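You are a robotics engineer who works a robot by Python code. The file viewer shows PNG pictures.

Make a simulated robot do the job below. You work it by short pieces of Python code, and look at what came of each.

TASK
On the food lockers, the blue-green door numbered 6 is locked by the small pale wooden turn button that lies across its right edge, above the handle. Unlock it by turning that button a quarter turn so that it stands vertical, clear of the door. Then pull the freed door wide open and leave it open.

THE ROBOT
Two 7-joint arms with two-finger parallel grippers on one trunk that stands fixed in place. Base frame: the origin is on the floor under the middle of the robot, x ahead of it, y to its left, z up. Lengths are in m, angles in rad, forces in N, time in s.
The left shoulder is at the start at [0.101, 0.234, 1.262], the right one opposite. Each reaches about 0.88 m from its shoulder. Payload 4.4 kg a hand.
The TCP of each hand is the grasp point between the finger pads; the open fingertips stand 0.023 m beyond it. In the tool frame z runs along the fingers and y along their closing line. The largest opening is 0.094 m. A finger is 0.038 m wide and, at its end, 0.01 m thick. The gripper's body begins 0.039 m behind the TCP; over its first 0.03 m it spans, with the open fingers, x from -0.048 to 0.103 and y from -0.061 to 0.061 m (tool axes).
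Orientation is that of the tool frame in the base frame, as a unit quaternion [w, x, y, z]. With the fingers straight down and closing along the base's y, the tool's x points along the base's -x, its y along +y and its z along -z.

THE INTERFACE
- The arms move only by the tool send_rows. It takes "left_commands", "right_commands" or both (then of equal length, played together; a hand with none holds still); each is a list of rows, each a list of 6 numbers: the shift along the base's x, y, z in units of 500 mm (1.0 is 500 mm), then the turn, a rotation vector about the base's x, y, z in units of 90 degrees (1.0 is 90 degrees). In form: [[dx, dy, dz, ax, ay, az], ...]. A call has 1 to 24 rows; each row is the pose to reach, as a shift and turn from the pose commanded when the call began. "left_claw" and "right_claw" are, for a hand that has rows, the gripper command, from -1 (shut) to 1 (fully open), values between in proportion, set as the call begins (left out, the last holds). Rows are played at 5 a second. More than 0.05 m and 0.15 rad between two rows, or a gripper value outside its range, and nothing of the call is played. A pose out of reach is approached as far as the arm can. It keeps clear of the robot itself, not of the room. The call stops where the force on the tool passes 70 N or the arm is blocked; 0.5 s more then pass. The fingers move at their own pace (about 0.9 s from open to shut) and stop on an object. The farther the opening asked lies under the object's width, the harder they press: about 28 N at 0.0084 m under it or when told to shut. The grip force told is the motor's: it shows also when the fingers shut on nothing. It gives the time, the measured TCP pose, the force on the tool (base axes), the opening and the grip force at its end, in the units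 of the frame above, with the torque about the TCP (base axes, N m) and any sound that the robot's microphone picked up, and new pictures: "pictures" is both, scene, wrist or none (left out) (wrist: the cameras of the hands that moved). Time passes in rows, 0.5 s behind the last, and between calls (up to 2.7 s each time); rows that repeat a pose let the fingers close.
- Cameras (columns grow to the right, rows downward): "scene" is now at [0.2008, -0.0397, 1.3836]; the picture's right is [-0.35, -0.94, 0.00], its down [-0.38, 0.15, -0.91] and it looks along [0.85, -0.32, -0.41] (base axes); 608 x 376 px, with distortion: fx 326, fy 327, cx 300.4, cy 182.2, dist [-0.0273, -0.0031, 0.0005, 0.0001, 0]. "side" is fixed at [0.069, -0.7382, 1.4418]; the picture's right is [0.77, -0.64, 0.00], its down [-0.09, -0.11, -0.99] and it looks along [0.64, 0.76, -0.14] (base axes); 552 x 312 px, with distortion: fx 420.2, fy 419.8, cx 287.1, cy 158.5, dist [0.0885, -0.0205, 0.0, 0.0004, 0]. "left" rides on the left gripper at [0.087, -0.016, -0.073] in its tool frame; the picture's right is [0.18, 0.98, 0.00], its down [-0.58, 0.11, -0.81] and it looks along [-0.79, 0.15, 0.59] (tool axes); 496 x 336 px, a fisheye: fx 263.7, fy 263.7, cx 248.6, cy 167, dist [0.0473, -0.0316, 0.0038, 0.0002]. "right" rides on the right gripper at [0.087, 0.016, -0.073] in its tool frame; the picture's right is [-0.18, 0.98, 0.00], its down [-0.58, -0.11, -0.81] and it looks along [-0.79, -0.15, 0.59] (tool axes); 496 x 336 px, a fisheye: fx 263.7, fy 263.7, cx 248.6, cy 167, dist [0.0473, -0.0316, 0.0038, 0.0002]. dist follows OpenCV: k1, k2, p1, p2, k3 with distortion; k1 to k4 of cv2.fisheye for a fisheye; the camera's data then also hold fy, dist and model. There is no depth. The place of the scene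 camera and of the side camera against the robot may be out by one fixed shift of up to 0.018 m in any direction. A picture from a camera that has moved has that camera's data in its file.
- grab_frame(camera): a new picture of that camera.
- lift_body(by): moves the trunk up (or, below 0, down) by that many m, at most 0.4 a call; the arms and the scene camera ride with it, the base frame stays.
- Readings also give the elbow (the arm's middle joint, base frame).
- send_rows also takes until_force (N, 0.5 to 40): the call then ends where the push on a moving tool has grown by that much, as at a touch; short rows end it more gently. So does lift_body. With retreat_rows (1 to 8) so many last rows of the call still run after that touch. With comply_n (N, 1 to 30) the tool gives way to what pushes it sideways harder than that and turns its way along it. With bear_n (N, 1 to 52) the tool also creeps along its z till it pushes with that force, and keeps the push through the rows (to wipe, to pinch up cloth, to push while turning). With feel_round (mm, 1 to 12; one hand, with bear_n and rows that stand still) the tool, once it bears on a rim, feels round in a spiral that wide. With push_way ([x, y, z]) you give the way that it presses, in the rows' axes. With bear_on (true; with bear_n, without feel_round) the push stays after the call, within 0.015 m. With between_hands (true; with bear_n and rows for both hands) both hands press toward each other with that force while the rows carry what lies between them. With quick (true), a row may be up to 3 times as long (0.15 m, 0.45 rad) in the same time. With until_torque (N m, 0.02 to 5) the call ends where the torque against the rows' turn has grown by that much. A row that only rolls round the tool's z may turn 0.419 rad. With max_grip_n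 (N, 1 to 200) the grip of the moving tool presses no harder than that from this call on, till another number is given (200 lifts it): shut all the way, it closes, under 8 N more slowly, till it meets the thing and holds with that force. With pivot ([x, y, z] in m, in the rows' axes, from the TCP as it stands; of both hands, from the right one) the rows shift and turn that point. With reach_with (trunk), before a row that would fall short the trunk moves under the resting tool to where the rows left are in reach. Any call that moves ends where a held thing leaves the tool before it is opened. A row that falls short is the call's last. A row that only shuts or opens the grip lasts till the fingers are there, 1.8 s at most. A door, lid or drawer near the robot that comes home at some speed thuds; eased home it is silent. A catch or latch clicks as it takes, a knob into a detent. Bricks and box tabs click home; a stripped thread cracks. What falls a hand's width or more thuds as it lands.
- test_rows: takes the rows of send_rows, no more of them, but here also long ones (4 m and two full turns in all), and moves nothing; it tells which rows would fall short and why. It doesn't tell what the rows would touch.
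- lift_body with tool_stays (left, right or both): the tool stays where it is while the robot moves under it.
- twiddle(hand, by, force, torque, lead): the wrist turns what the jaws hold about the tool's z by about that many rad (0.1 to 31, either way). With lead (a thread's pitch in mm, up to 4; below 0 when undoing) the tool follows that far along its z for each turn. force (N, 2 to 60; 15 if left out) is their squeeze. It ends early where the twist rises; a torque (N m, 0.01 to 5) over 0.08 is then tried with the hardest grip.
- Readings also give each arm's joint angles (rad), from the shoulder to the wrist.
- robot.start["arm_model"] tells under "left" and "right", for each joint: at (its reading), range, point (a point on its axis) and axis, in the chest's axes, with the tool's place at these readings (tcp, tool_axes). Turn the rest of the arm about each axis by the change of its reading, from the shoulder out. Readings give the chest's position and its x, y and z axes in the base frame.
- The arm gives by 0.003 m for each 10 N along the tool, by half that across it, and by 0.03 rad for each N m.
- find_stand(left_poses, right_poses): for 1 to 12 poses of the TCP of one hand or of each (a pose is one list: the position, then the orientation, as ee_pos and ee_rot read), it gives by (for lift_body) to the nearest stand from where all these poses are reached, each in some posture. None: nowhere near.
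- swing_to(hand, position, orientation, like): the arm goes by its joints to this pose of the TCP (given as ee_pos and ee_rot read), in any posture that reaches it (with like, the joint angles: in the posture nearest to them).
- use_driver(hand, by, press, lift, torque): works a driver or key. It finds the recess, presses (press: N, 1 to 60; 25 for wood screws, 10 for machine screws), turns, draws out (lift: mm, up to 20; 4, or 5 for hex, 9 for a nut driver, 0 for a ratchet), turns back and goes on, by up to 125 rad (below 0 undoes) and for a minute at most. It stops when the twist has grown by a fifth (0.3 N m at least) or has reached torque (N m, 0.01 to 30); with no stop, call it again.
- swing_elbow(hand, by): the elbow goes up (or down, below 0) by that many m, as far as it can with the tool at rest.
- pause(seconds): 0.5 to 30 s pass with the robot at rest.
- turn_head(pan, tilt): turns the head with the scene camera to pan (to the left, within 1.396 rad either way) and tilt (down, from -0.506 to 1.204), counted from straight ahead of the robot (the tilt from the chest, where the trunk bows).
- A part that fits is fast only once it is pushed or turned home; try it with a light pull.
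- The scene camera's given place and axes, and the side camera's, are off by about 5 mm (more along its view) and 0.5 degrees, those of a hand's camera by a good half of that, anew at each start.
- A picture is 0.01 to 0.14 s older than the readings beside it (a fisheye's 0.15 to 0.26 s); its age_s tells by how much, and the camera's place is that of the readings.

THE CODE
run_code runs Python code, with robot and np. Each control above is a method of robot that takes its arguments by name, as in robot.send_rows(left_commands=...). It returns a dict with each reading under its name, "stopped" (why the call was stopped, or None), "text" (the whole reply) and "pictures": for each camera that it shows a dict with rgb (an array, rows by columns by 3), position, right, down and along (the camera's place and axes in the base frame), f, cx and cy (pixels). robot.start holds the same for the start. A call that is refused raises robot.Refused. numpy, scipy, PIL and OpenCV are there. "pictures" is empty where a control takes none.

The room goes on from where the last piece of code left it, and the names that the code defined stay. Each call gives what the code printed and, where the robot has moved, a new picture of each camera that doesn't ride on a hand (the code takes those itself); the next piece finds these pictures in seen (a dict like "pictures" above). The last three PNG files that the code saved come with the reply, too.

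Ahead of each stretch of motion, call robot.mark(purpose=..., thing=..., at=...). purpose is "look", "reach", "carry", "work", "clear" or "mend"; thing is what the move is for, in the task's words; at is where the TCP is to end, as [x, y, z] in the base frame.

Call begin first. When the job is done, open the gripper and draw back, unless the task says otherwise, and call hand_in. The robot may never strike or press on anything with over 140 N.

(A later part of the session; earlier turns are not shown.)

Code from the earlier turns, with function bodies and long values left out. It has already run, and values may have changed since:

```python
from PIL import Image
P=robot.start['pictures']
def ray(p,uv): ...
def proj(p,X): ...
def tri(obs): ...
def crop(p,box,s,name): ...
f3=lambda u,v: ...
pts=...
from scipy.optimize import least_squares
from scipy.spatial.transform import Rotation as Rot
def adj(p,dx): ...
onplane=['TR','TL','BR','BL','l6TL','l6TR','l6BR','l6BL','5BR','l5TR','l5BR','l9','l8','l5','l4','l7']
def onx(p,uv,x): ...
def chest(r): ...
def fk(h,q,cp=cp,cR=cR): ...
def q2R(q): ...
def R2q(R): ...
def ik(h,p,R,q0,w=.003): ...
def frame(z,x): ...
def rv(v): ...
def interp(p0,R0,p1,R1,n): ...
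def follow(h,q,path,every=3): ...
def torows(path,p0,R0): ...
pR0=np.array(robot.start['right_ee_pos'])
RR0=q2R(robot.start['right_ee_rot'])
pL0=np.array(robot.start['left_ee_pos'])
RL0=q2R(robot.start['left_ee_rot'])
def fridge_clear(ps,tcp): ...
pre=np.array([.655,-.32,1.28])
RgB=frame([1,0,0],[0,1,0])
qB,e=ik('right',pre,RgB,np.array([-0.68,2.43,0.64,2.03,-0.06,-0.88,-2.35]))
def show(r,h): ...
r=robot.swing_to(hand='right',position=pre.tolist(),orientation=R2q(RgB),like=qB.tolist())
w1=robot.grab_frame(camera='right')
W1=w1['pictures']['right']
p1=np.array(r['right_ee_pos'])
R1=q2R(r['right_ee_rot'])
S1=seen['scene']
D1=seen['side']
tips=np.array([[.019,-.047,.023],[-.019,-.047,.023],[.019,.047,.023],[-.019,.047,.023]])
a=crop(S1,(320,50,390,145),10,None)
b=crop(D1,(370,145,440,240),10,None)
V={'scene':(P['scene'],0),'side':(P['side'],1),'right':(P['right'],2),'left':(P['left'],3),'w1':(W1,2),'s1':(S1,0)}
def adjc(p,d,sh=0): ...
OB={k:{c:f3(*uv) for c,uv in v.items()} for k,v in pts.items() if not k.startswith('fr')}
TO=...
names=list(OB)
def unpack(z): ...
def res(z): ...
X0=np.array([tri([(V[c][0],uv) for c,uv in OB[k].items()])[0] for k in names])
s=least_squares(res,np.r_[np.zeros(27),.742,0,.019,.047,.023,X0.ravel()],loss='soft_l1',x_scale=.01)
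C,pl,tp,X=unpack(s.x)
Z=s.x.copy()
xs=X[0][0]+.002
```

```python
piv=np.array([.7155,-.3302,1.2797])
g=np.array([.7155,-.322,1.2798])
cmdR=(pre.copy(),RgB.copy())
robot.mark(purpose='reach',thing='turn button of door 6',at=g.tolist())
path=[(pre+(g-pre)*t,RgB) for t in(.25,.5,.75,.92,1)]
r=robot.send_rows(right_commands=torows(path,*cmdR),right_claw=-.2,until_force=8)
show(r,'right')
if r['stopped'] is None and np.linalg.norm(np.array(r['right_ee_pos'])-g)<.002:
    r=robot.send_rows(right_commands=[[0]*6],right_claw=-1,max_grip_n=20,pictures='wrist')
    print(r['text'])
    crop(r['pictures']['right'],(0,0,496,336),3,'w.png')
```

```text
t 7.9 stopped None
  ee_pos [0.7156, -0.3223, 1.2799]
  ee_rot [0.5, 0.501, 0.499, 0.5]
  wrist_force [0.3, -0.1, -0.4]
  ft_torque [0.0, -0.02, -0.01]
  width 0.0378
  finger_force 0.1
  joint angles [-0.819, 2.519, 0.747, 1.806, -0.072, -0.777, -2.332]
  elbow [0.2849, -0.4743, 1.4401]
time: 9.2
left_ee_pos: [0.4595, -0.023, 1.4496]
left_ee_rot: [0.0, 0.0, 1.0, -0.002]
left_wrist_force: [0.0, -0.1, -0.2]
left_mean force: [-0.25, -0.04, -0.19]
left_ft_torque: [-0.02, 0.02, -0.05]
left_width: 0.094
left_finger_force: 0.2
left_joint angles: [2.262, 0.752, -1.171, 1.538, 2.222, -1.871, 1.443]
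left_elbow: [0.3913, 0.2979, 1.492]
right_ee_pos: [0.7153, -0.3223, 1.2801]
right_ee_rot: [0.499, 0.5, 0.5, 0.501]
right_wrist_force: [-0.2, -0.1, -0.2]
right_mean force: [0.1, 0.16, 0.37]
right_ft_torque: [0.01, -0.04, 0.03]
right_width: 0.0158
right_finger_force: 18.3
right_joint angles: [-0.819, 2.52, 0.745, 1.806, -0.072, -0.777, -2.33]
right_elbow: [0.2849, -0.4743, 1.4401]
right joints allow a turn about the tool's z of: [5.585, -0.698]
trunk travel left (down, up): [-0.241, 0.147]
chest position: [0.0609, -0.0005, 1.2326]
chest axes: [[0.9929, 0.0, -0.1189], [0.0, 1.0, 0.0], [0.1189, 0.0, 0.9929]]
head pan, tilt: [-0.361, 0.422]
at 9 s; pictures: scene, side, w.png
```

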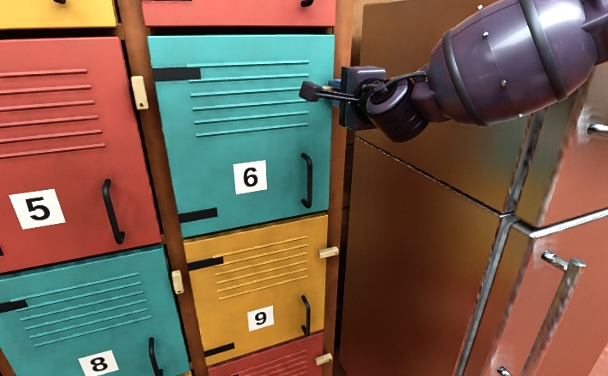

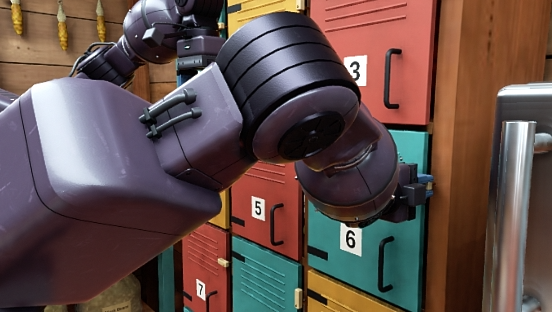

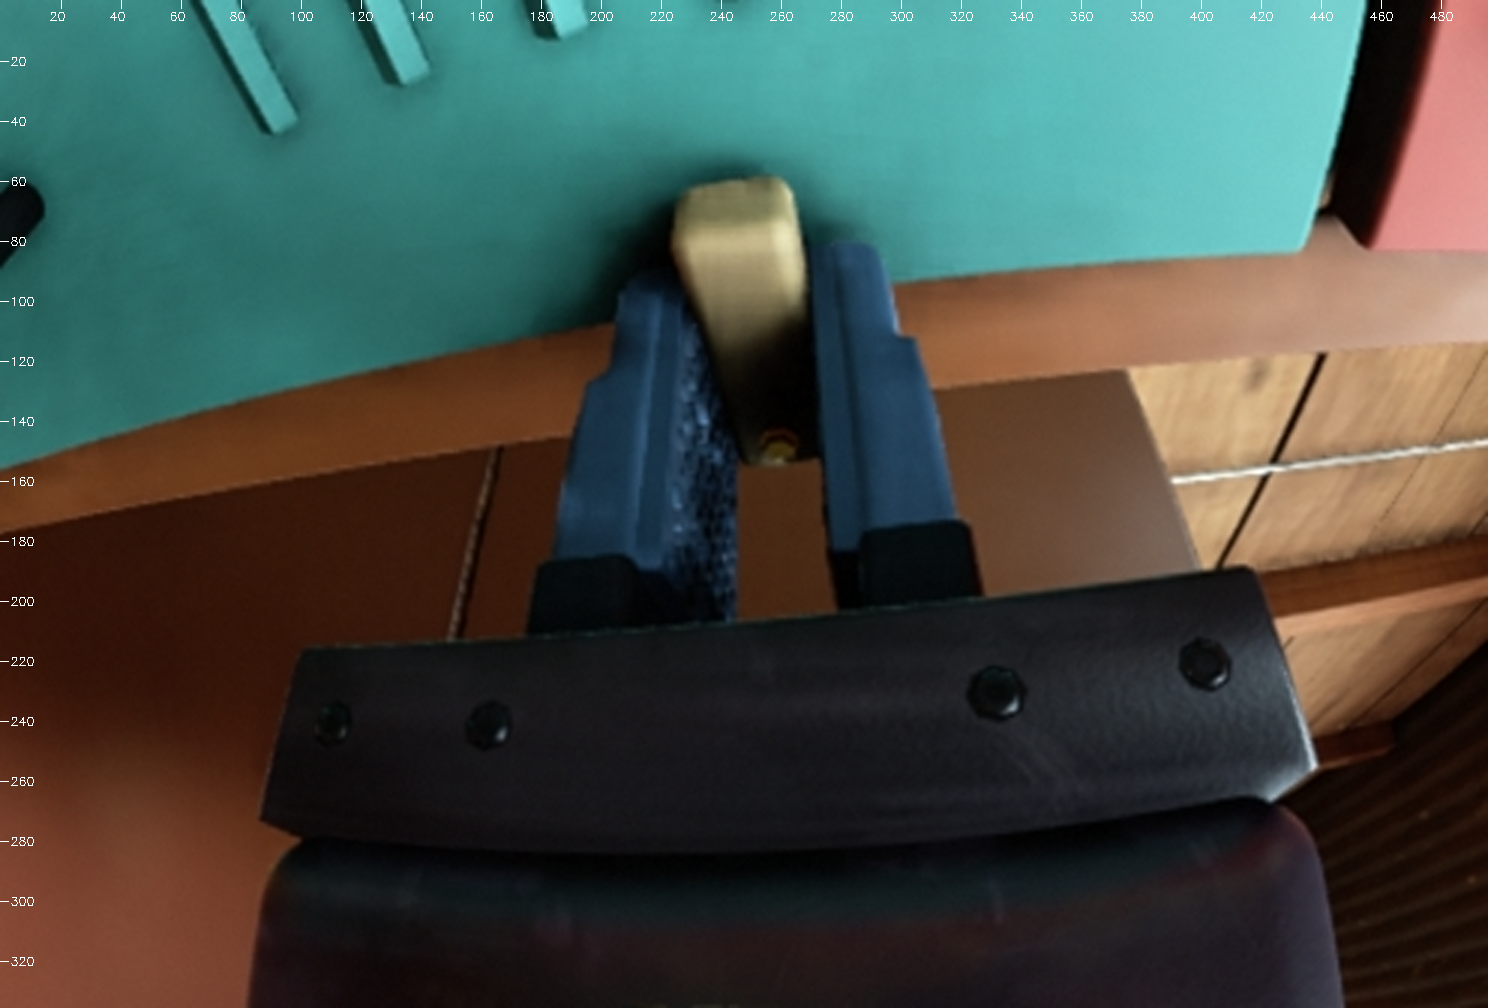

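```python
path=[(piv+rv([a,0,0])@(g-piv),rv([a,0,0])@RgB) for a in np.radians([4,10,18,26,34,42,50,58,66,74,81,87,90])]
rows=torows(path,g,RgB)
t=robot.test_rows(right_commands=rows)['text'];print(t)
if 'fall short' not in t:
    robot.mark(purpose='work',thing='turn button of door 6',at=path[-1][0].tolist())
    r=robot.send_rows(right_commands=rows,until_torque=.8,pictures='wrist')
    print(r['text'])
    crop(r['pictures']['right'],(0,0,496,336),3,'w.png')
    cmdR=path[-1]
```

```text
every row is in reach
time: 12.3
left_ee_pos: [0.4594, -0.0229, 1.4499]
left_ee_rot: [0.001, 0.0, 1.0, -0.002]
left_wrist_force: [0.2, 1.0, -0.1]
left_ft_torque: [0.03, 0.0, 0.04]
left_width: 0.094
left_finger_force: 0.2
left_joint angles: [2.264, 0.752, -1.171, 1.536, 2.224, -1.871, 1.443]
left_elbow: [0.3949, 0.2948, 1.4925]
right_ee_pos: [0.7151, -0.3296, 1.288]
right_ee_rot: [0.001, 0.707, 0.001, 0.707]
right_wrist_force: [0.7, -0.4, 0.3]
right_ft_torque: [-0.02, -0.21, 0.07]
right_width: 0.0158
right_finger_force: 18.2
right_joint angles: [-0.981, 2.421, 0.997, 1.792, -0.028, -0.74, -0.967]
right_elbow: [0.2761, -0.5031, 1.4096]
right joints allow a turn about the tool's z of: [4.014, -2.269]
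trunk travel left (down, up): [-0.241, 0.147]
chest position: [0.0617, 0.0016, 1.2315]
chest axes: [[0.9927, 0.0, -0.1203], [0.0, 1.0, -0.0001], [0.1203, 0.0001, 0.9927]]
head pan, tilt: [-0.361, 0.422]
at 12 s; pictures: scene, side, w.png
```

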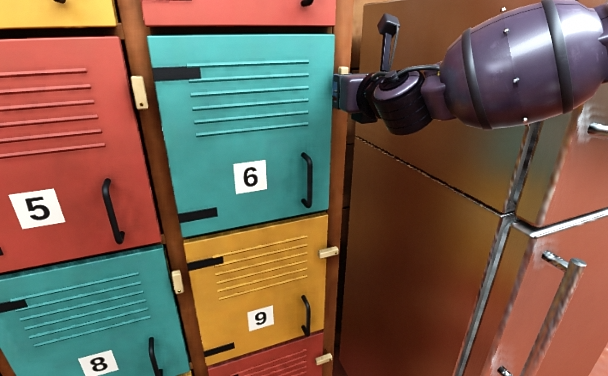

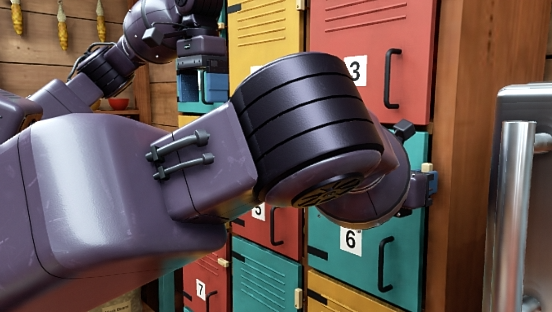

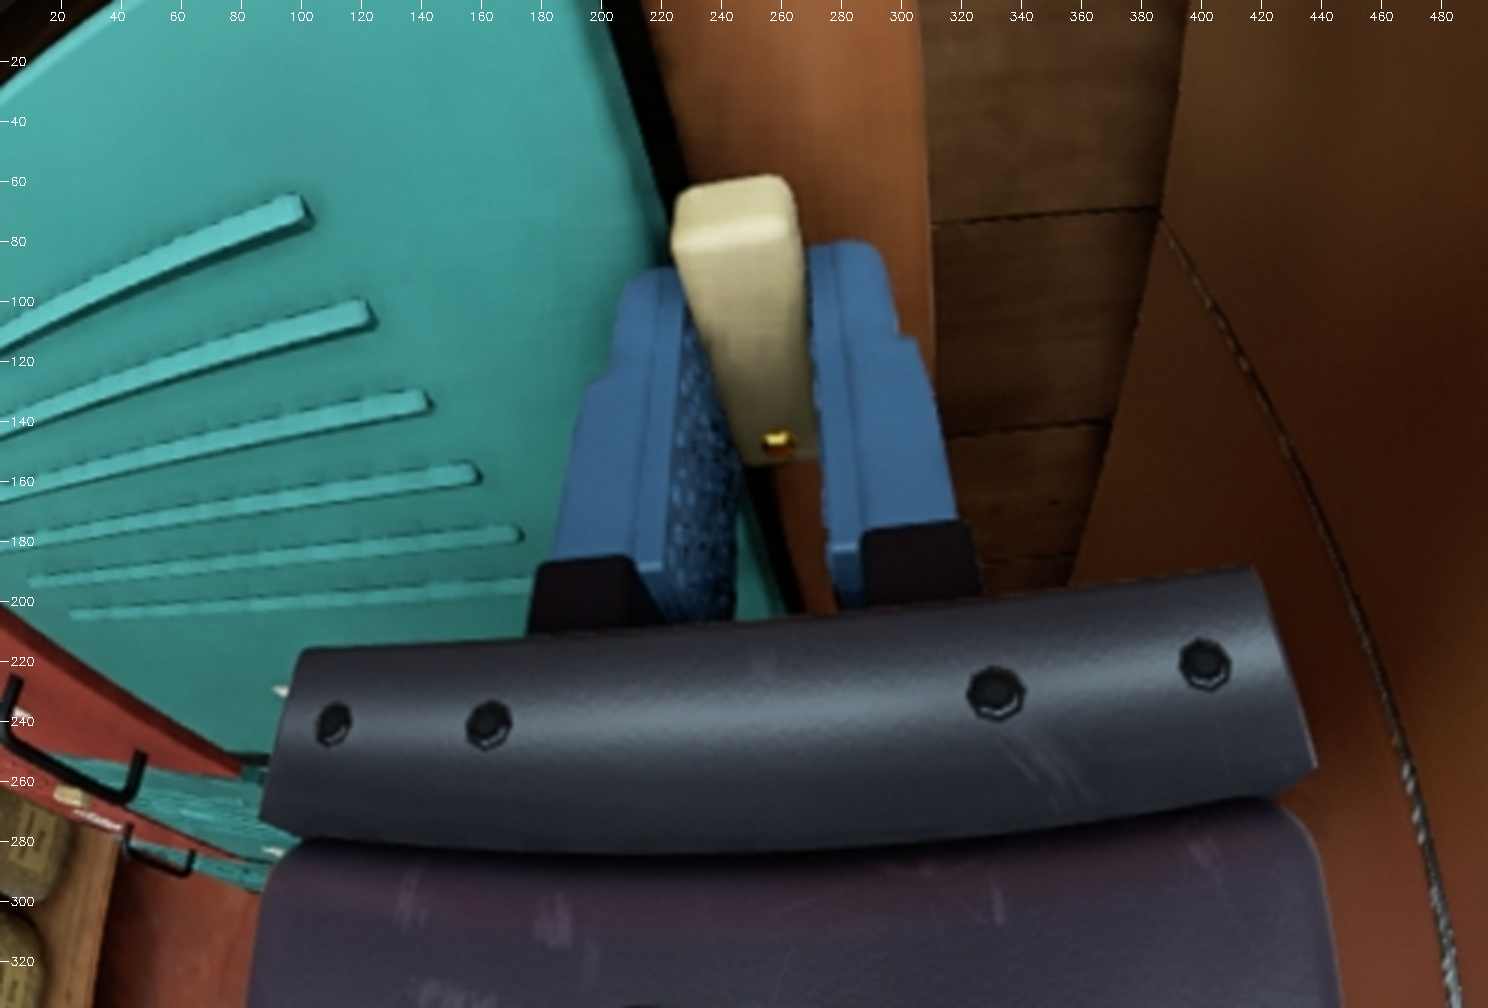

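```python
cp,cR=chest(r);fk.__defaults__=(cp,cR)
H=np.array([.749,-.016,1.11]);hb=np.array([.708,-.257,1.11])
back=np.array([.56,-.345,1.31])
q=follow('right',r['right_joint angles'],interp(*cmdR,back,cmdR[1],6))
a,_,b=fk('right',q);print(fridge_clear(b,a))
def Rz(d):return rv([0,0,np.radians(d)])
for pitch in(0,12):
 for yaw,yend in((-5,-100),(-10,-95),(-10,-110),(-15,-90)):
    Rh=Rz(yaw)@rv([0,np.radians(pitch),0])@frame([1,0,0],[0,0,-1])
    gh=hb-Rh[:,2]*.002;ph=gh-Rh[:,2]*.06
    path=interp(pL0,RL0,ph,Rh,12)+interp(ph,Rh,gh,Rh,1)+[(H+Rz(-a)@(gh-H),Rz((yend-yaw)*a/100)@Rh) for a in np.arange(10,101,10)]
    path.append((path[-1][0]-.08*path[-1][1][:,2],path[-1][1]))
    pr=interp(*cmdR,back,cmdR[1],6);pr+=[pr[-1]]*(len(path)-6)
    print(pitch,yaw,yend,robot.test_rows(left_commands=torows(path,pL0,RL0),right_commands=torows(pr,*cmdR))['text'])
```

```text
2 [ 0.638 -0.338  1.299] [-0.88  2.22  0.98  2.06  0.03 -0.82 -1.1 ] 0.0 elbow [ 0.216 -0.543  1.403]
5 [ 0.56  -0.345  1.31 ] [-0.8   2.01  1.    2.29  0.12 -0.87 -1.28] 0.0 elbow [ 0.151 -0.58   1.376]
0.15890142594611037
0 -5 -100 left hand would fall short: row 22, 23, 24 (row 22: joint 7 at its end (1 is at the shoulder); short by 0.043 m and 0.175 rad; another posture of the arm reaches the last pose; with reach_with the robot looks for a place from which the rows are in reach)
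0 -10 -95 left hand would fall short: row 22, 23, 24 (row 22: joint 7 at its end (1 is at the shoulder); short by 0.032 m and 0.122 rad; another posture of the arm reaches the last pose; with reach_with the robot looks for a place from which the rows are in reach)
0 -10 -110 left hand would fall short: row 21, 22, 23, 24 (row 21: joint 7 at its end (1 is at the shoulder); short by 0.032 m and 0.157 rad; another posture of the arm reaches the last pose; with reach_with the robot looks for a place from which the rows are in reach)
0 -15 -90 left hand would fall short: row 22, 23, 24 (row 22: joint 7 at its end (1 is at the shoulder); short by 0.02 m and 0.07 rad; another posture of the arm reaches the last pose; with reach_with the robot looks for a place from which the rows are in reach)
12 -5 -100 every row is in reach
12 -10 -95 every row is in reach
12 -10 -110 every row is in reach
12 -15 -90 every row is in reach
at 12 s; pictures: scene, side
```

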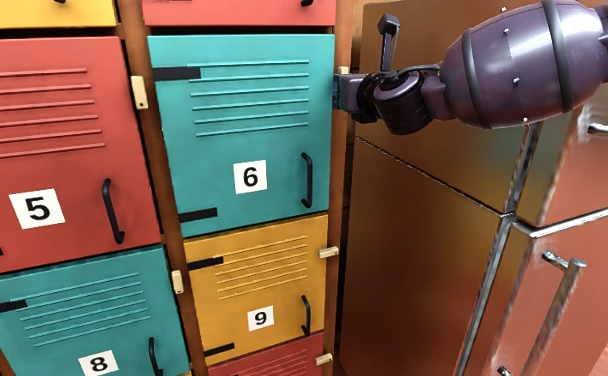

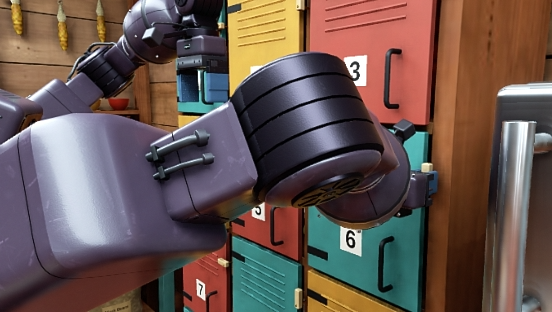

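```python
back=np.array([.55,-.355,1.325])
Rh=Rz(-8)@rv([0,np.radians(15),0])@frame([1,0,0],[0,0,-1])
gh=hb-Rh[:,2]*.003
n=18;ss=lambda t:t*t*(3-2*t)
c1=gh-Rh[:,2]*.13;c2=gh-Rh[:,2]*.09
wv=Rot.from_matrix(Rh@RL0.T).as_rotvec()
u=np.linspace(0,1,400)[:,None]
B=(1-u)**3*pL0+3*(1-u)**2*u*c1+3*(1-u)*u*u*c2+u**3*gh
sl=np.r_[0,np.cumsum(np.linalg.norm(np.diff(B,axis=0),axis=1))]
pathL=[]
for t in np.linspace(0,1,n+1)[1:]:
    d=ss(t)*sl[-1];p=np.array([np.interp(d,sl,B[:,k]) for k in range(3)])
    tt=min(1,t/.78);pathL.append((p,rv(wv*(.5*ss(tt)+.5*tt))@RL0))
p0=cmdR[0];cR1=p0+[-.09,0,0]
pathR=[]
for i in range(n):
    t=ss(min(1,(i+1)/8));pathR.append(((1-t)**2*p0+2*t*(1-t)*cR1+t*t*back,cmdR[1]))
for p,R in pathL[-7:]:print((p-gh)@Rh)
arc=[(H+Rz(-a)@(gh-H),Rz(-a)@Rh) for a in(18,36,54,72,88,104)]
t=robot.test_rows(left_commands=torows(pathL+arc,pL0,RL0),right_commands=torows(pathR+[pathR[-1]]*6,*cmdR))['text'];print(t)
if 'fall short' not in t:
    robot.mark(purpose='clear',thing='turn button of door 6',at=back.tolist())
    r=robot.send_rows(right_commands=[[0]*6],right_claw=0.);show(r,'right')
    robot.mark(purpose='reach',thing='handle of door 6',at=gh.tolist())
    r=robot.send_rows(left_commands=torows(pathL,pL0,RL0),right_commands=torows(pathR,*cmdR),left_claw=-.05,pictures='wrist')
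    print(r['text'])
    crop(r['pictures']['right'],(0,0,496,336),2,'w.png');crop(r['pictures']['left'],(0,0,496,336),3,'wl.png')
```

```text
[-0.0285  0.022  -0.1212]
[-0.0132  0.0101 -0.0917]
[-0.0042  0.0032 -0.0627]
[-0.0008  0.0006 -0.037 ]
[-0.0001  0.0001 -0.0172]
[-0.      0.     -0.0045]
[0. 0. 0.]
every row is in reach
t 13.0 stopped None
  ee_pos [0.715, -0.3296, 1.2879]
  ee_rot [0.001, 0.707, 0.001, 0.707]
  wrist_force [-0.5, 0.4, 0.2]
  ft_torque [0.01, 0.0, 0.0]
  width 0.0467
  finger_force 0.0
  joint angles [-0.981, 2.421, 0.997, 1.792, -0.026, -0.742, -0.967]
  elbow [0.2761, -0.5031, 1.4096]
time: 17.5
left_ee_pos: [0.703, -0.2551, 1.1087]
left_ee_rot: [0.607, 0.056, 0.792, -0.04]
left_wrist_force: [0.3, 0.1, 0.0]
left_ft_torque: [0.01, 0.01, -0.04]
left_width: 0.0451
left_finger_force: 0.1
left_joint angles: [1.864, 0.01, -1.703, 1.049, 0.44, -1.141, 1.852]
left_elbow: [0.4462, 0.0778, 1.2646]
right_ee_pos: [0.5512, -0.3554, 1.3252]
right_ee_rot: [0.002, 0.707, 0.001, 0.707]
right_wrist_force: [0.7, -0.1, 0.7]
right_ft_torque: [0.03, 0.0, -0.02]
right_width: 0.0467
right_finger_force: 0.1
right_joint angles: [-0.614, 1.955, 0.869, 2.311, 0.194, -0.843, -1.356]
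right_elbow: [0.1314, -0.589, 1.3701]
left joints allow a turn about the tool's z of: [0.0, -1.571]
right joints allow a turn about the tool's z of: [4.363, -1.571]
trunk travel left (down, up): [-0.241, 0.147]
chest position: [0.0627, -0.0009, 1.2315]
chest axes: [[0.9929, 0.0, -0.119], [0.0, 1.0, -0.0001], [0.119, 0.0001, 0.9929]]
head pan, tilt: [-0.361, 0.422]
at 17 s; pictures: scene, side, w.png, wl.png
```

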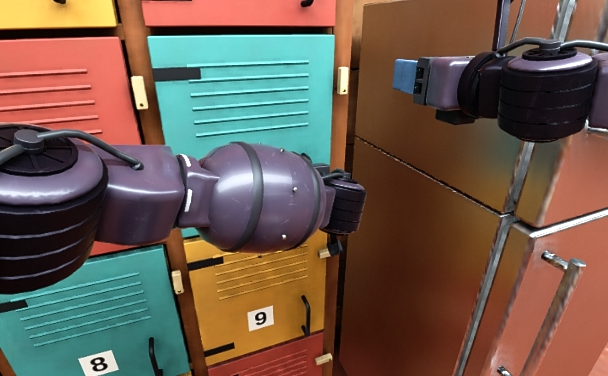

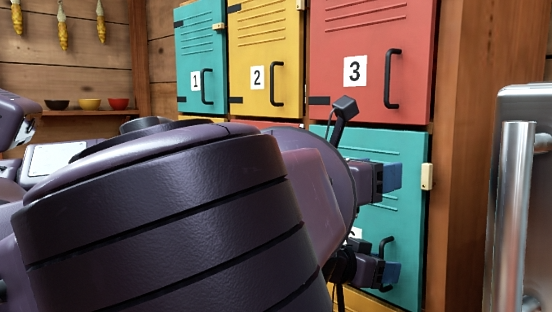

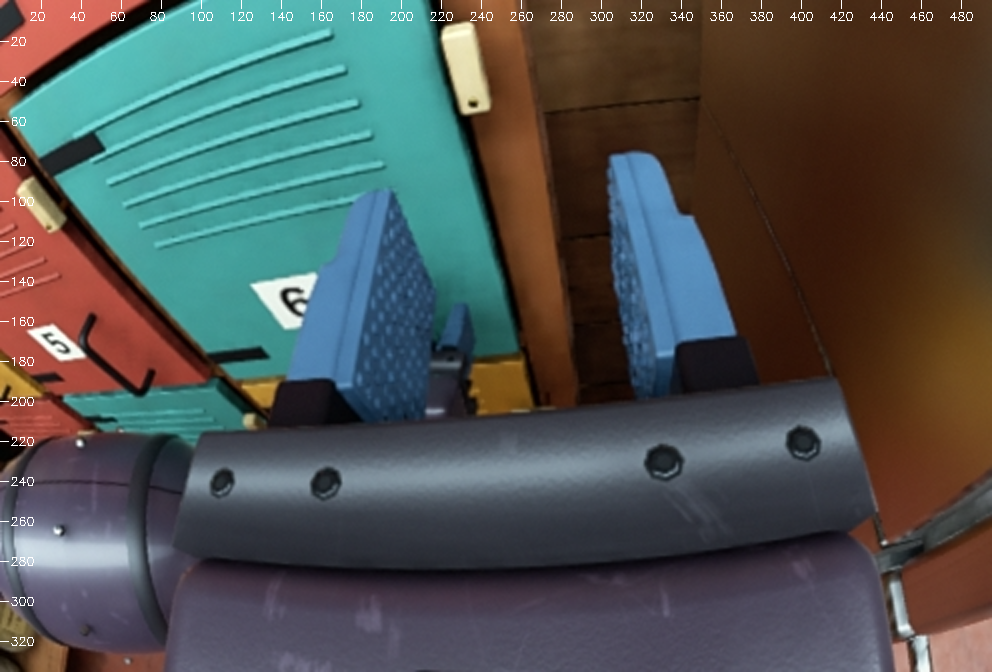

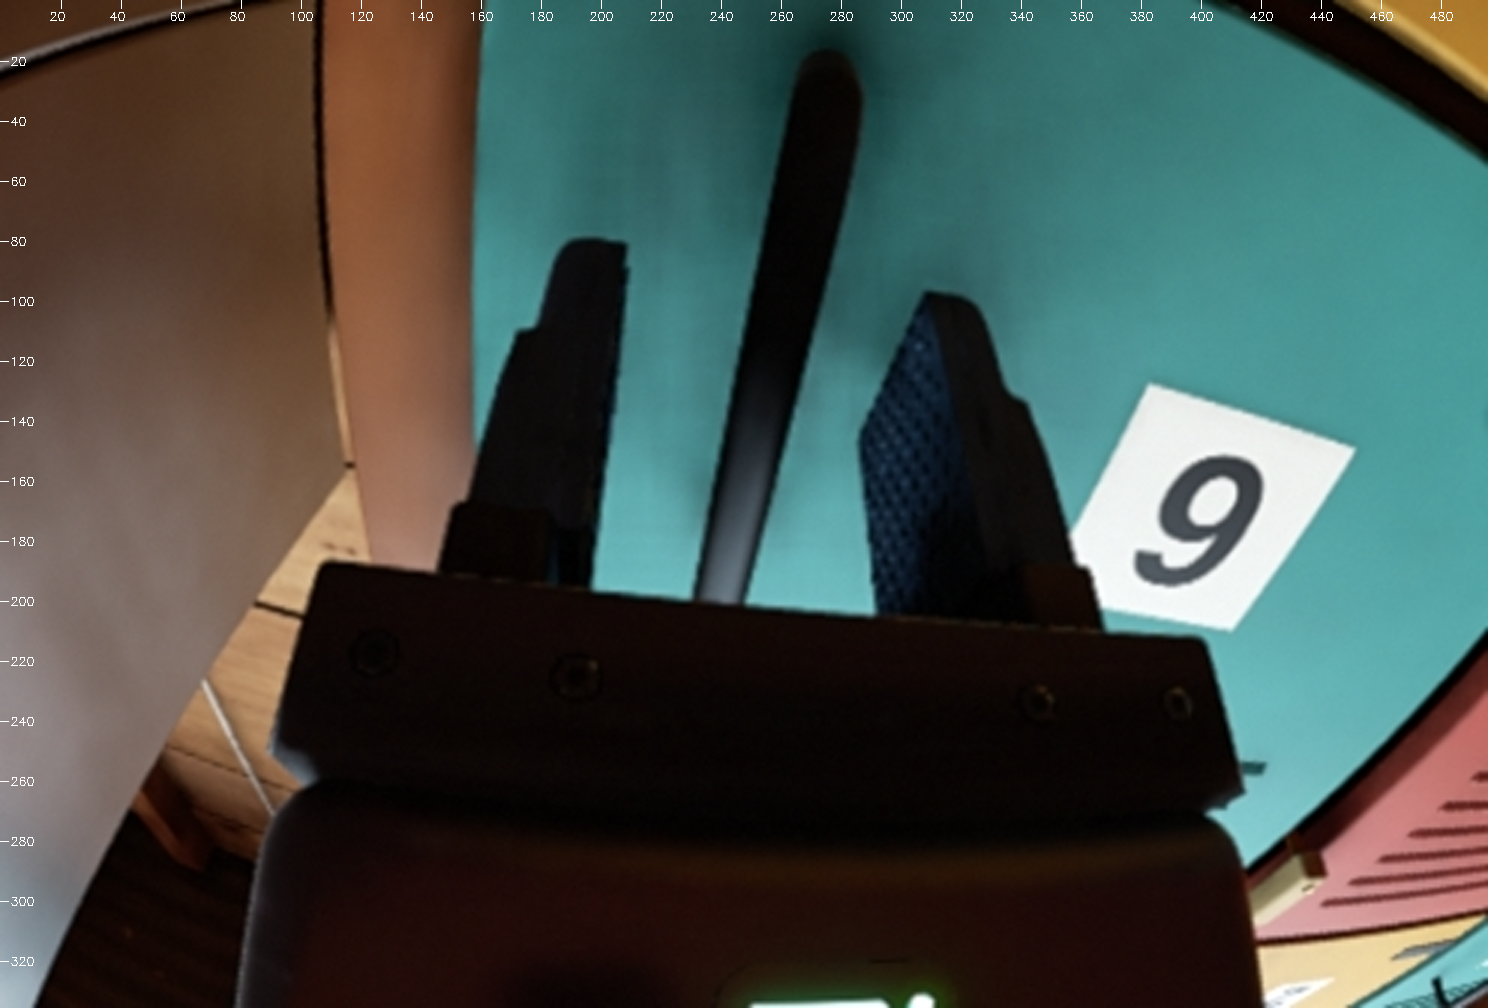

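```python
r=robot.send_rows(left_commands=[[0]*6],left_claw=-1,max_grip_n=30);show(r,'left')
pg=np.array(r['left_ee_pos']);Rg_=q2R(r['left_ee_rot'])
if .005<r['left_width']<.014:
    path=[(H+Rz(-a)@(gh-H),Rz(-a)@Rh) for a in(1,3,6,10,14,18,22,26,30,34)]
    robot.mark(purpose='work',thing='door 6',at=(H+Rz(-100)@(gh-H)).tolist())
    r=robot.send_rows(left_commands=torows(path,gh,Rh),comply_n=6,pictures='wrist')
    print(r['text']);print('planned',path[-1][0],R2q(path[-1][1]))
    crop(r['pictures']['left'],(0,0,496,336),2,'wl.png')
```

```text
t 18.4 stopped None
  ee_pos [0.7041, -0.2547, 1.111]
  ee_rot [0.607, 0.054, 0.791, -0.042]
  wrist_force [-0.9, -0.8, -0.3]
  ft_torque [0.0, 0.03, 0.03]
  width 0.0099
  finger_force 28.1
  joint angles [1.862, 0.01, -1.7, 1.049, 0.438, -1.141, 1.854]
  elbow [0.4462, 0.0778, 1.2646]
time: 20.8
left_ee_pos: [0.5735, -0.1926, 1.1106]
left_ee_rot: [0.571, 0.282, 0.739, -0.219]
left_wrist_force: [-4.4, -4.5, -0.6]
left_ft_torque: [-0.06, -0.05, -0.12]
left_width: 0.0099
left_finger_force: 27.6
left_joint angles: [1.808, 0.429, -1.696, 1.829, 0.059, -0.953, 1.923]
left_elbow: [0.477, 0.2275, 1.293]
right_ee_pos: [0.5508, -0.3553, 1.3254]
right_ee_rot: [0.002, 0.707, 0.0, 0.707]
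right_wrist_force: [0.1, 0.0, 1.0]
right_ft_torque: [0.0, 0.01, -0.01]
right_width: 0.0467
right_finger_force: 0.0
right_joint angles: [-0.614, 1.957, 0.867, 2.311, 0.192, -0.843, -1.354]
right_elbow: [0.1314, -0.589, 1.3701]
left joints allow a turn about the tool's z of: [1.396, -2.443]
trunk travel left (down, up): [-0.241, 0.147]
chest position: [0.0622, -0.0011, 1.2315]
chest axes: [[0.9929, -0.0001, -0.1186], [0.0001, 1.0, 0.0], [0.1186, -0.0001, 0.9929]]
head pan, tilt: [-0.361, 0.422]
planned [ 0.5781 -0.1909  1.1108] [0.5683277545290073, 0.2843124098250848, 0.740659149792071, -0.2181605850761221]
at 21 s; pictures: scene, side, wl.png
```

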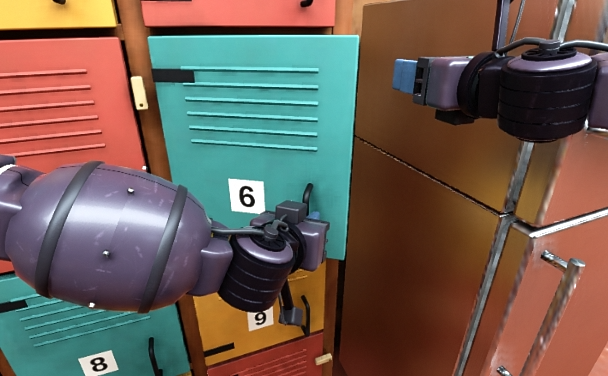

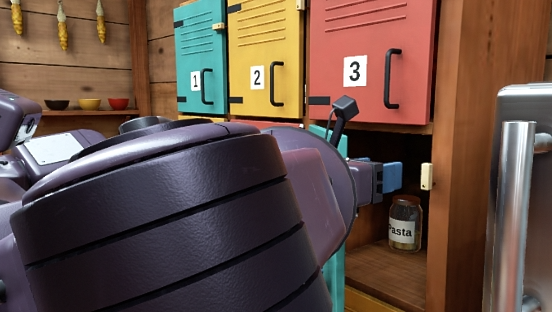

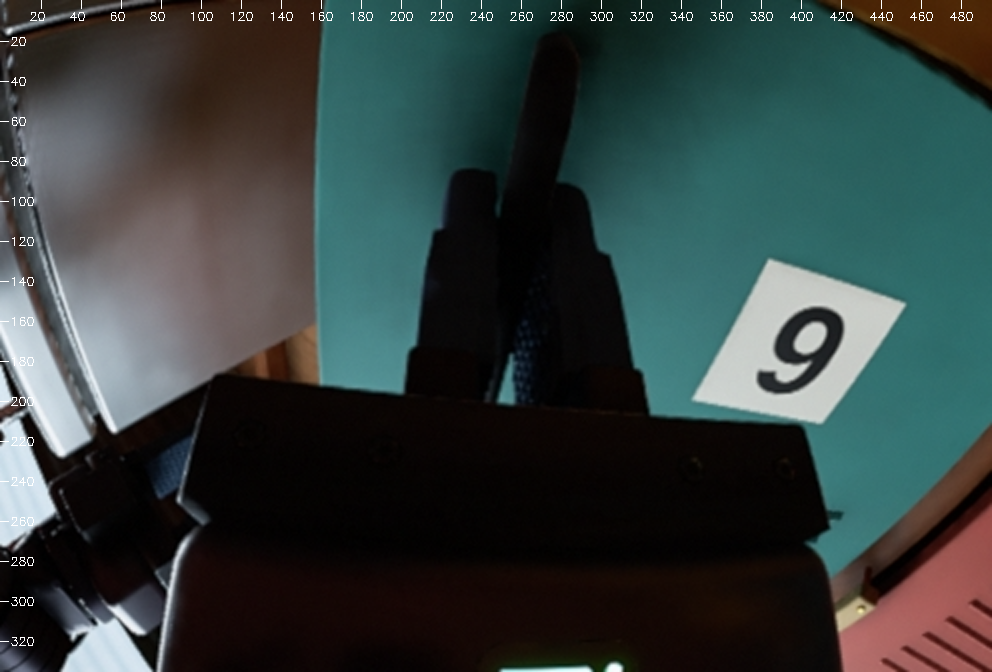

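```python
H=np.array([.739,-.015,1.11])
p2=np.array(r['left_ee_pos']);R2=q2R(r['left_ee_rot'])
def ang(p):
    a=pg-H;b=p-H;return -np.degrees(np.arctan2(a[0]*b[1]-a[1]*b[0],a[:2]@b[:2]))
a2=ang(p2);print(a2,np.linalg.norm((pg-H)[:2]),np.linalg.norm((p2-H)[:2]))
angs=np.linspace(0,87-a2,13)[1:]
path=[(H+Rz(-a)@(p2-H),Rz(-a)@R2) for a in angs]
ext=[(H+Rz(-a)@(p2-H),Rz(-a)@R2) for a in(95-a2,102-a2)]
t=robot.test_rows(left_commands=torows(path+ext,p2,R2))['text'];print(t)
if 'fall short' not in t:
    r=robot.send_rows(left_commands=torows(path,p2,R2),comply_n=6,pictures='wrist')
    print(r['text']);print('planned',path[-1][0],R2q(path[-1][1]),ang(np.array(r['left_ee_pos'])))
    crop(r['pictures']['left'],(0,0,496,336),2,'wl.png')
```

```text
34.69622579845794 0.24222737252424628 0.24275916048627286
every row is in reach
time: 23.7
left_ee_pos: [0.4968, 0.0096, 1.1102]
left_ee_rot: [0.418, 0.576, 0.545, -0.443]
left_wrist_force: [-4.2, 0.8, -0.2]
left_ft_torque: [0.29, -0.01, 0.0]
left_width: 0.0099
left_finger_force: 28.4
left_joint angles: [1.339, 1.066, -1.351, 2.084, -0.41, 0.316, 1.759]
left_elbow: [0.3875, 0.4833, 1.2205]
right_ee_pos: [0.5507, -0.3553, 1.3255]
right_ee_rot: [0.001, 0.707, 0.0, 0.707]
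right_wrist_force: [0.4, -0.3, 0.3]
right_ft_torque: [-0.01, 0.03, 0.03]
right_width: 0.0467
right_finger_force: 0.1
right_joint angles: [-0.613, 1.957, 0.867, 2.311, 0.192, -0.843, -1.354]
right_elbow: [0.1314, -0.589, 1.3701]
left joints allow a turn about the tool's z of: [5.411, -2.618]
trunk travel left (down, up): [-0.241, 0.147]
chest position: [0.06, -0.0005, 1.2316]
chest axes: [[0.993, 0.0001, -0.1185], [-0.0001, 1.0, 0.0001], [0.1185, -0.0001, 0.993]]
head pan, tilt: [-0.361, 0.422]
planned [0.4973 0.0074 1.1106] [0.4160947496633684, 0.57894942288224, 0.5391507177198683, -0.44832937515742927] 87.51560446685569
at 24 s; pictures: scene, side, wl.png
```

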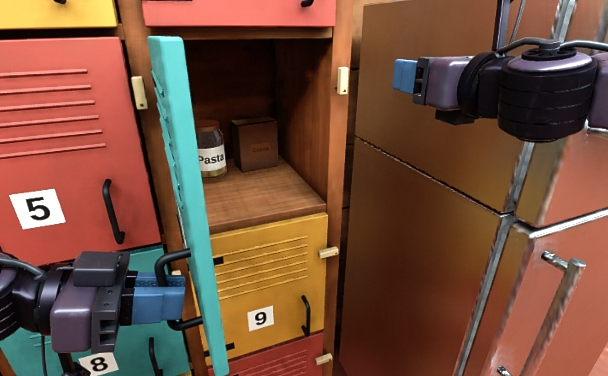

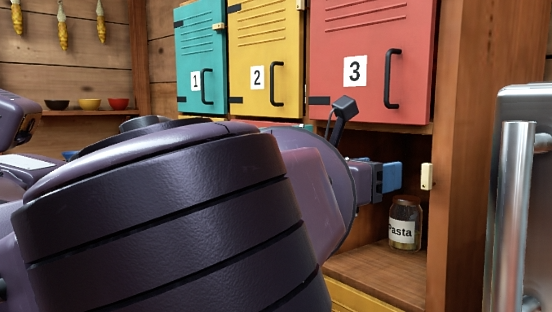

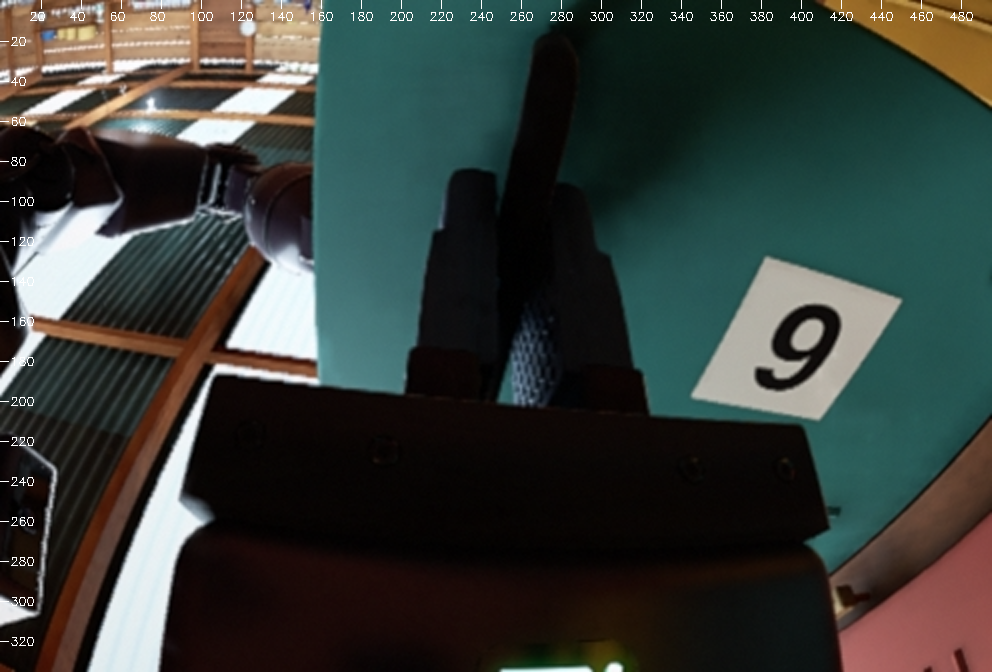

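```python
p3=np.array(r['left_ee_pos']);R3=q2R(r['left_ee_rot'])
path=[(H+Rz(-a)@(p3-H),Rz(-a)@R3) for a in np.linspace(0,100-ang(p3),6)[1:]]
r=robot.send_rows(left_commands=torows(path,p3,R3),until_force=7)
print(r['text']);print(ang(np.array(r['left_ee_pos'])))
```

```text
time: 26.3
left_ee_pos: [0.507, 0.0623, 1.11]
left_ee_rot: [0.367, 0.632, 0.478, -0.487]
left_wrist_force: [-4.3, 1.5, 0.4]
left_ft_torque: [0.04, 0.0, -0.15]
left_width: 0.0099
left_finger_force: 28.1
left_joint angles: [1.258, 1.114, -1.25, 1.95, -0.346, 0.731, 1.623]
left_elbow: [0.3726, 0.5012, 1.2118]
right_ee_pos: [0.5507, -0.3549, 1.3255]
right_ee_rot: [0.001, 0.707, 0.001, 0.708]
right_wrist_force: [0.0, 0.5, -0.1]
right_ft_torque: [0.0, -0.01, 0.03]
right_width: 0.0467
right_finger_force: 0.1
right_joint angles: [-0.613, 1.957, 0.867, 2.311, 0.192, -0.843, -1.354]
right_elbow: [0.1336, -0.5857, 1.3714]
left joints allow a turn about the tool's z of: [5.236, -2.443]
trunk travel left (down, up): [-0.241, 0.147]
chest position: [0.0599, -0.0002, 1.2316]
chest axes: [[0.993, 0.0, -0.1185], [-0.0001, 1.0, -0.0001], [0.1185, 0.0001, 0.993]]
head pan, tilt: [-0.361, 0.422]
100.14356054727146
at 26 s; pictures: scene, side
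```

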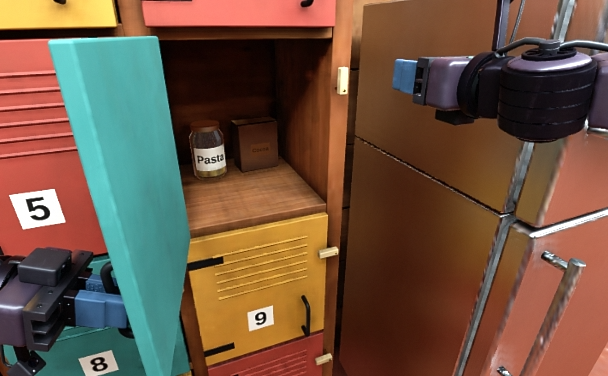

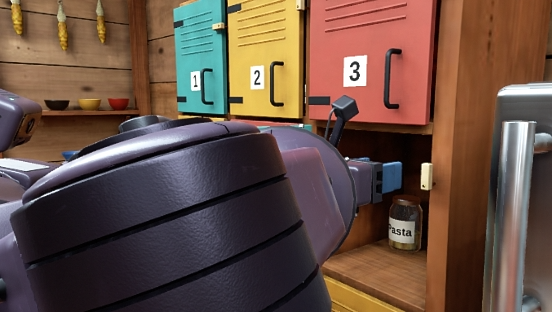

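```python
p4=np.array(r['left_ee_pos']);R4=q2R(r['left_ee_rot'])
end=np.array([.505,.185,1.14]);c=p4-.075*R4[:,2]
path=[((1-t)**2*p4+2*t*(1-t)*c+t*t*end,R4) for t in ss(np.linspace(0,1,7)[1:])]
t=robot.test_rows(left_commands=torows(path,p4,R4))['text'];print(t)
if 'fall short' not in t:
    robot.mark(purpose='clear',thing='handle of door 6',at=end.tolist())
    r=robot.send_rows(left_commands=[[0]*6],left_claw=0.);show(r,'left')
    r=robot.send_rows(left_commands=torows(path,p4,R4),left_claw=1.,pictures='wrist')
    print(r['text'])
    crop(r['pictures']['left'],(0,0,496,336),2,'wl.png')
    crop(robot.grab_frame(camera='right')['pictures']['right'],(0,0,496,336),2,'w.png')
```

```text
every row is in reach
t 28.1 stopped None
  ee_pos [0.5071, 0.0625, 1.11]
  ee_rot [0.367, 0.632, 0.478, -0.487]
  wrist_force [-0.2, 0.2, -0.3]
  ft_torque [-0.04, 0.01, 0.0]
  width 0.0467
  finger_force 0.1
  joint angles [1.258, 1.115, -1.25, 1.951, -0.346, 0.731, 1.621]
  elbow [0.3726, 0.5012, 1.2118]
time: 29.8
left_ee_pos: [0.5073, 0.1842, 1.1394]
left_ee_rot: [0.368, 0.631, 0.48, -0.486]
left_wrist_force: [-0.3, 0.1, 0.0]
left_ft_torque: [-0.01, 0.0, -0.05]
left_width: 0.0941
left_finger_force: 0.0
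left_joint angles: [1.162, 1.377, -1.148, 1.937, -0.234, 0.995, 1.525]
left_elbow: [0.294, 0.5638, 1.246]
right_ee_pos: [0.5515, -0.3551, 1.3249]
right_ee_rot: [0.002, 0.707, 0.0, 0.707]
right_wrist_force: [-0.7, -0.3, 0.4]
right_ft_torque: [-0.03, 0.01, -0.02]
right_width: 0.0467
right_finger_force: 0.1
right_joint angles: [-0.613, 1.957, 0.867, 2.311, 0.192, -0.843, -1.354]
right_elbow: [0.1336, -0.5857, 1.3714]
left joints allow a turn about the tool's z of: [5.411, -2.269]
trunk travel left (down, up): [-0.241, 0.148]
chest position: [0.0615, -0.0003, 1.2315]
chest axes: [[0.9929, 0.0, -0.1192], [0.0, 1.0, 0.0], [0.1192, 0.0, 0.9929]]
head pan, tilt: [-0.361, 0.422]
at 30 s; pictures: scene, side, wl.png, w.png
```

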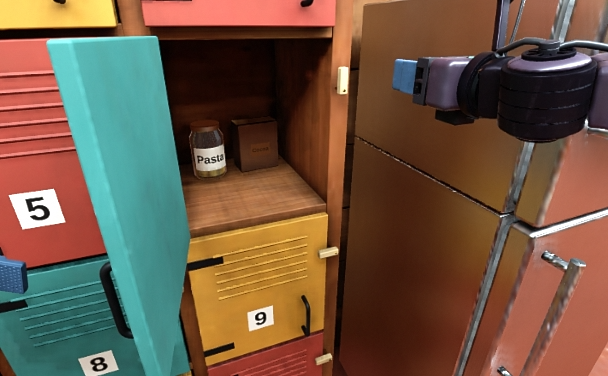

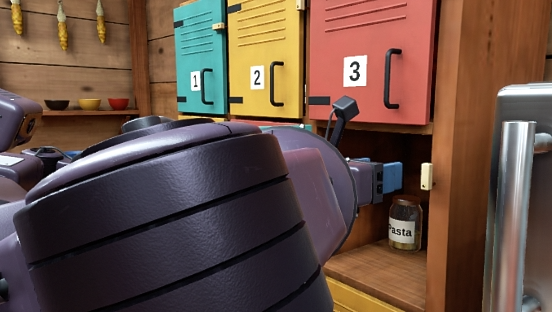

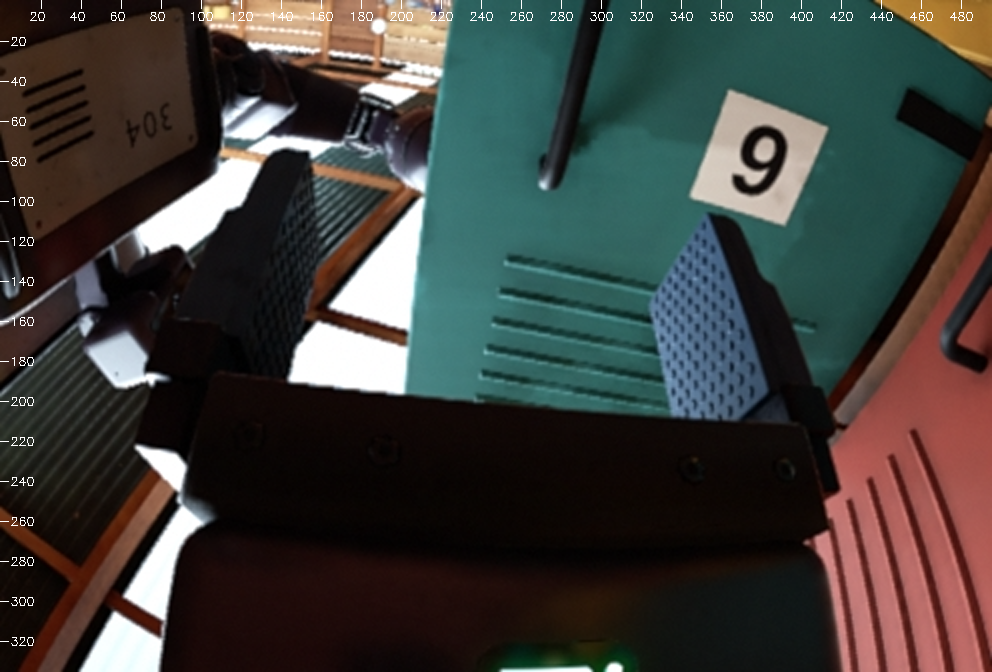

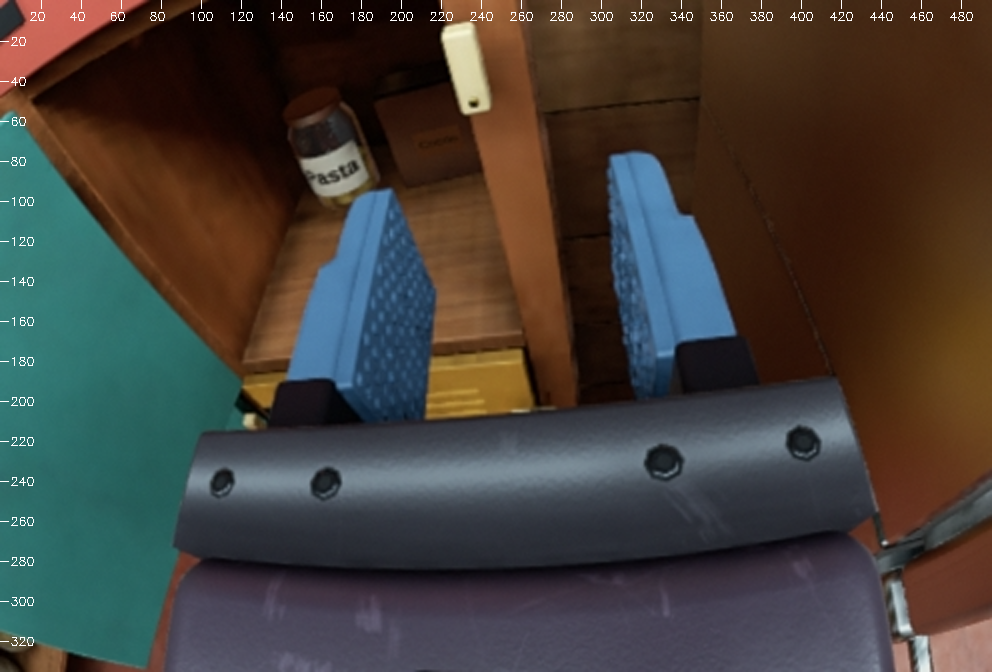

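Request:
hand_in()

```text
Handed in.
```

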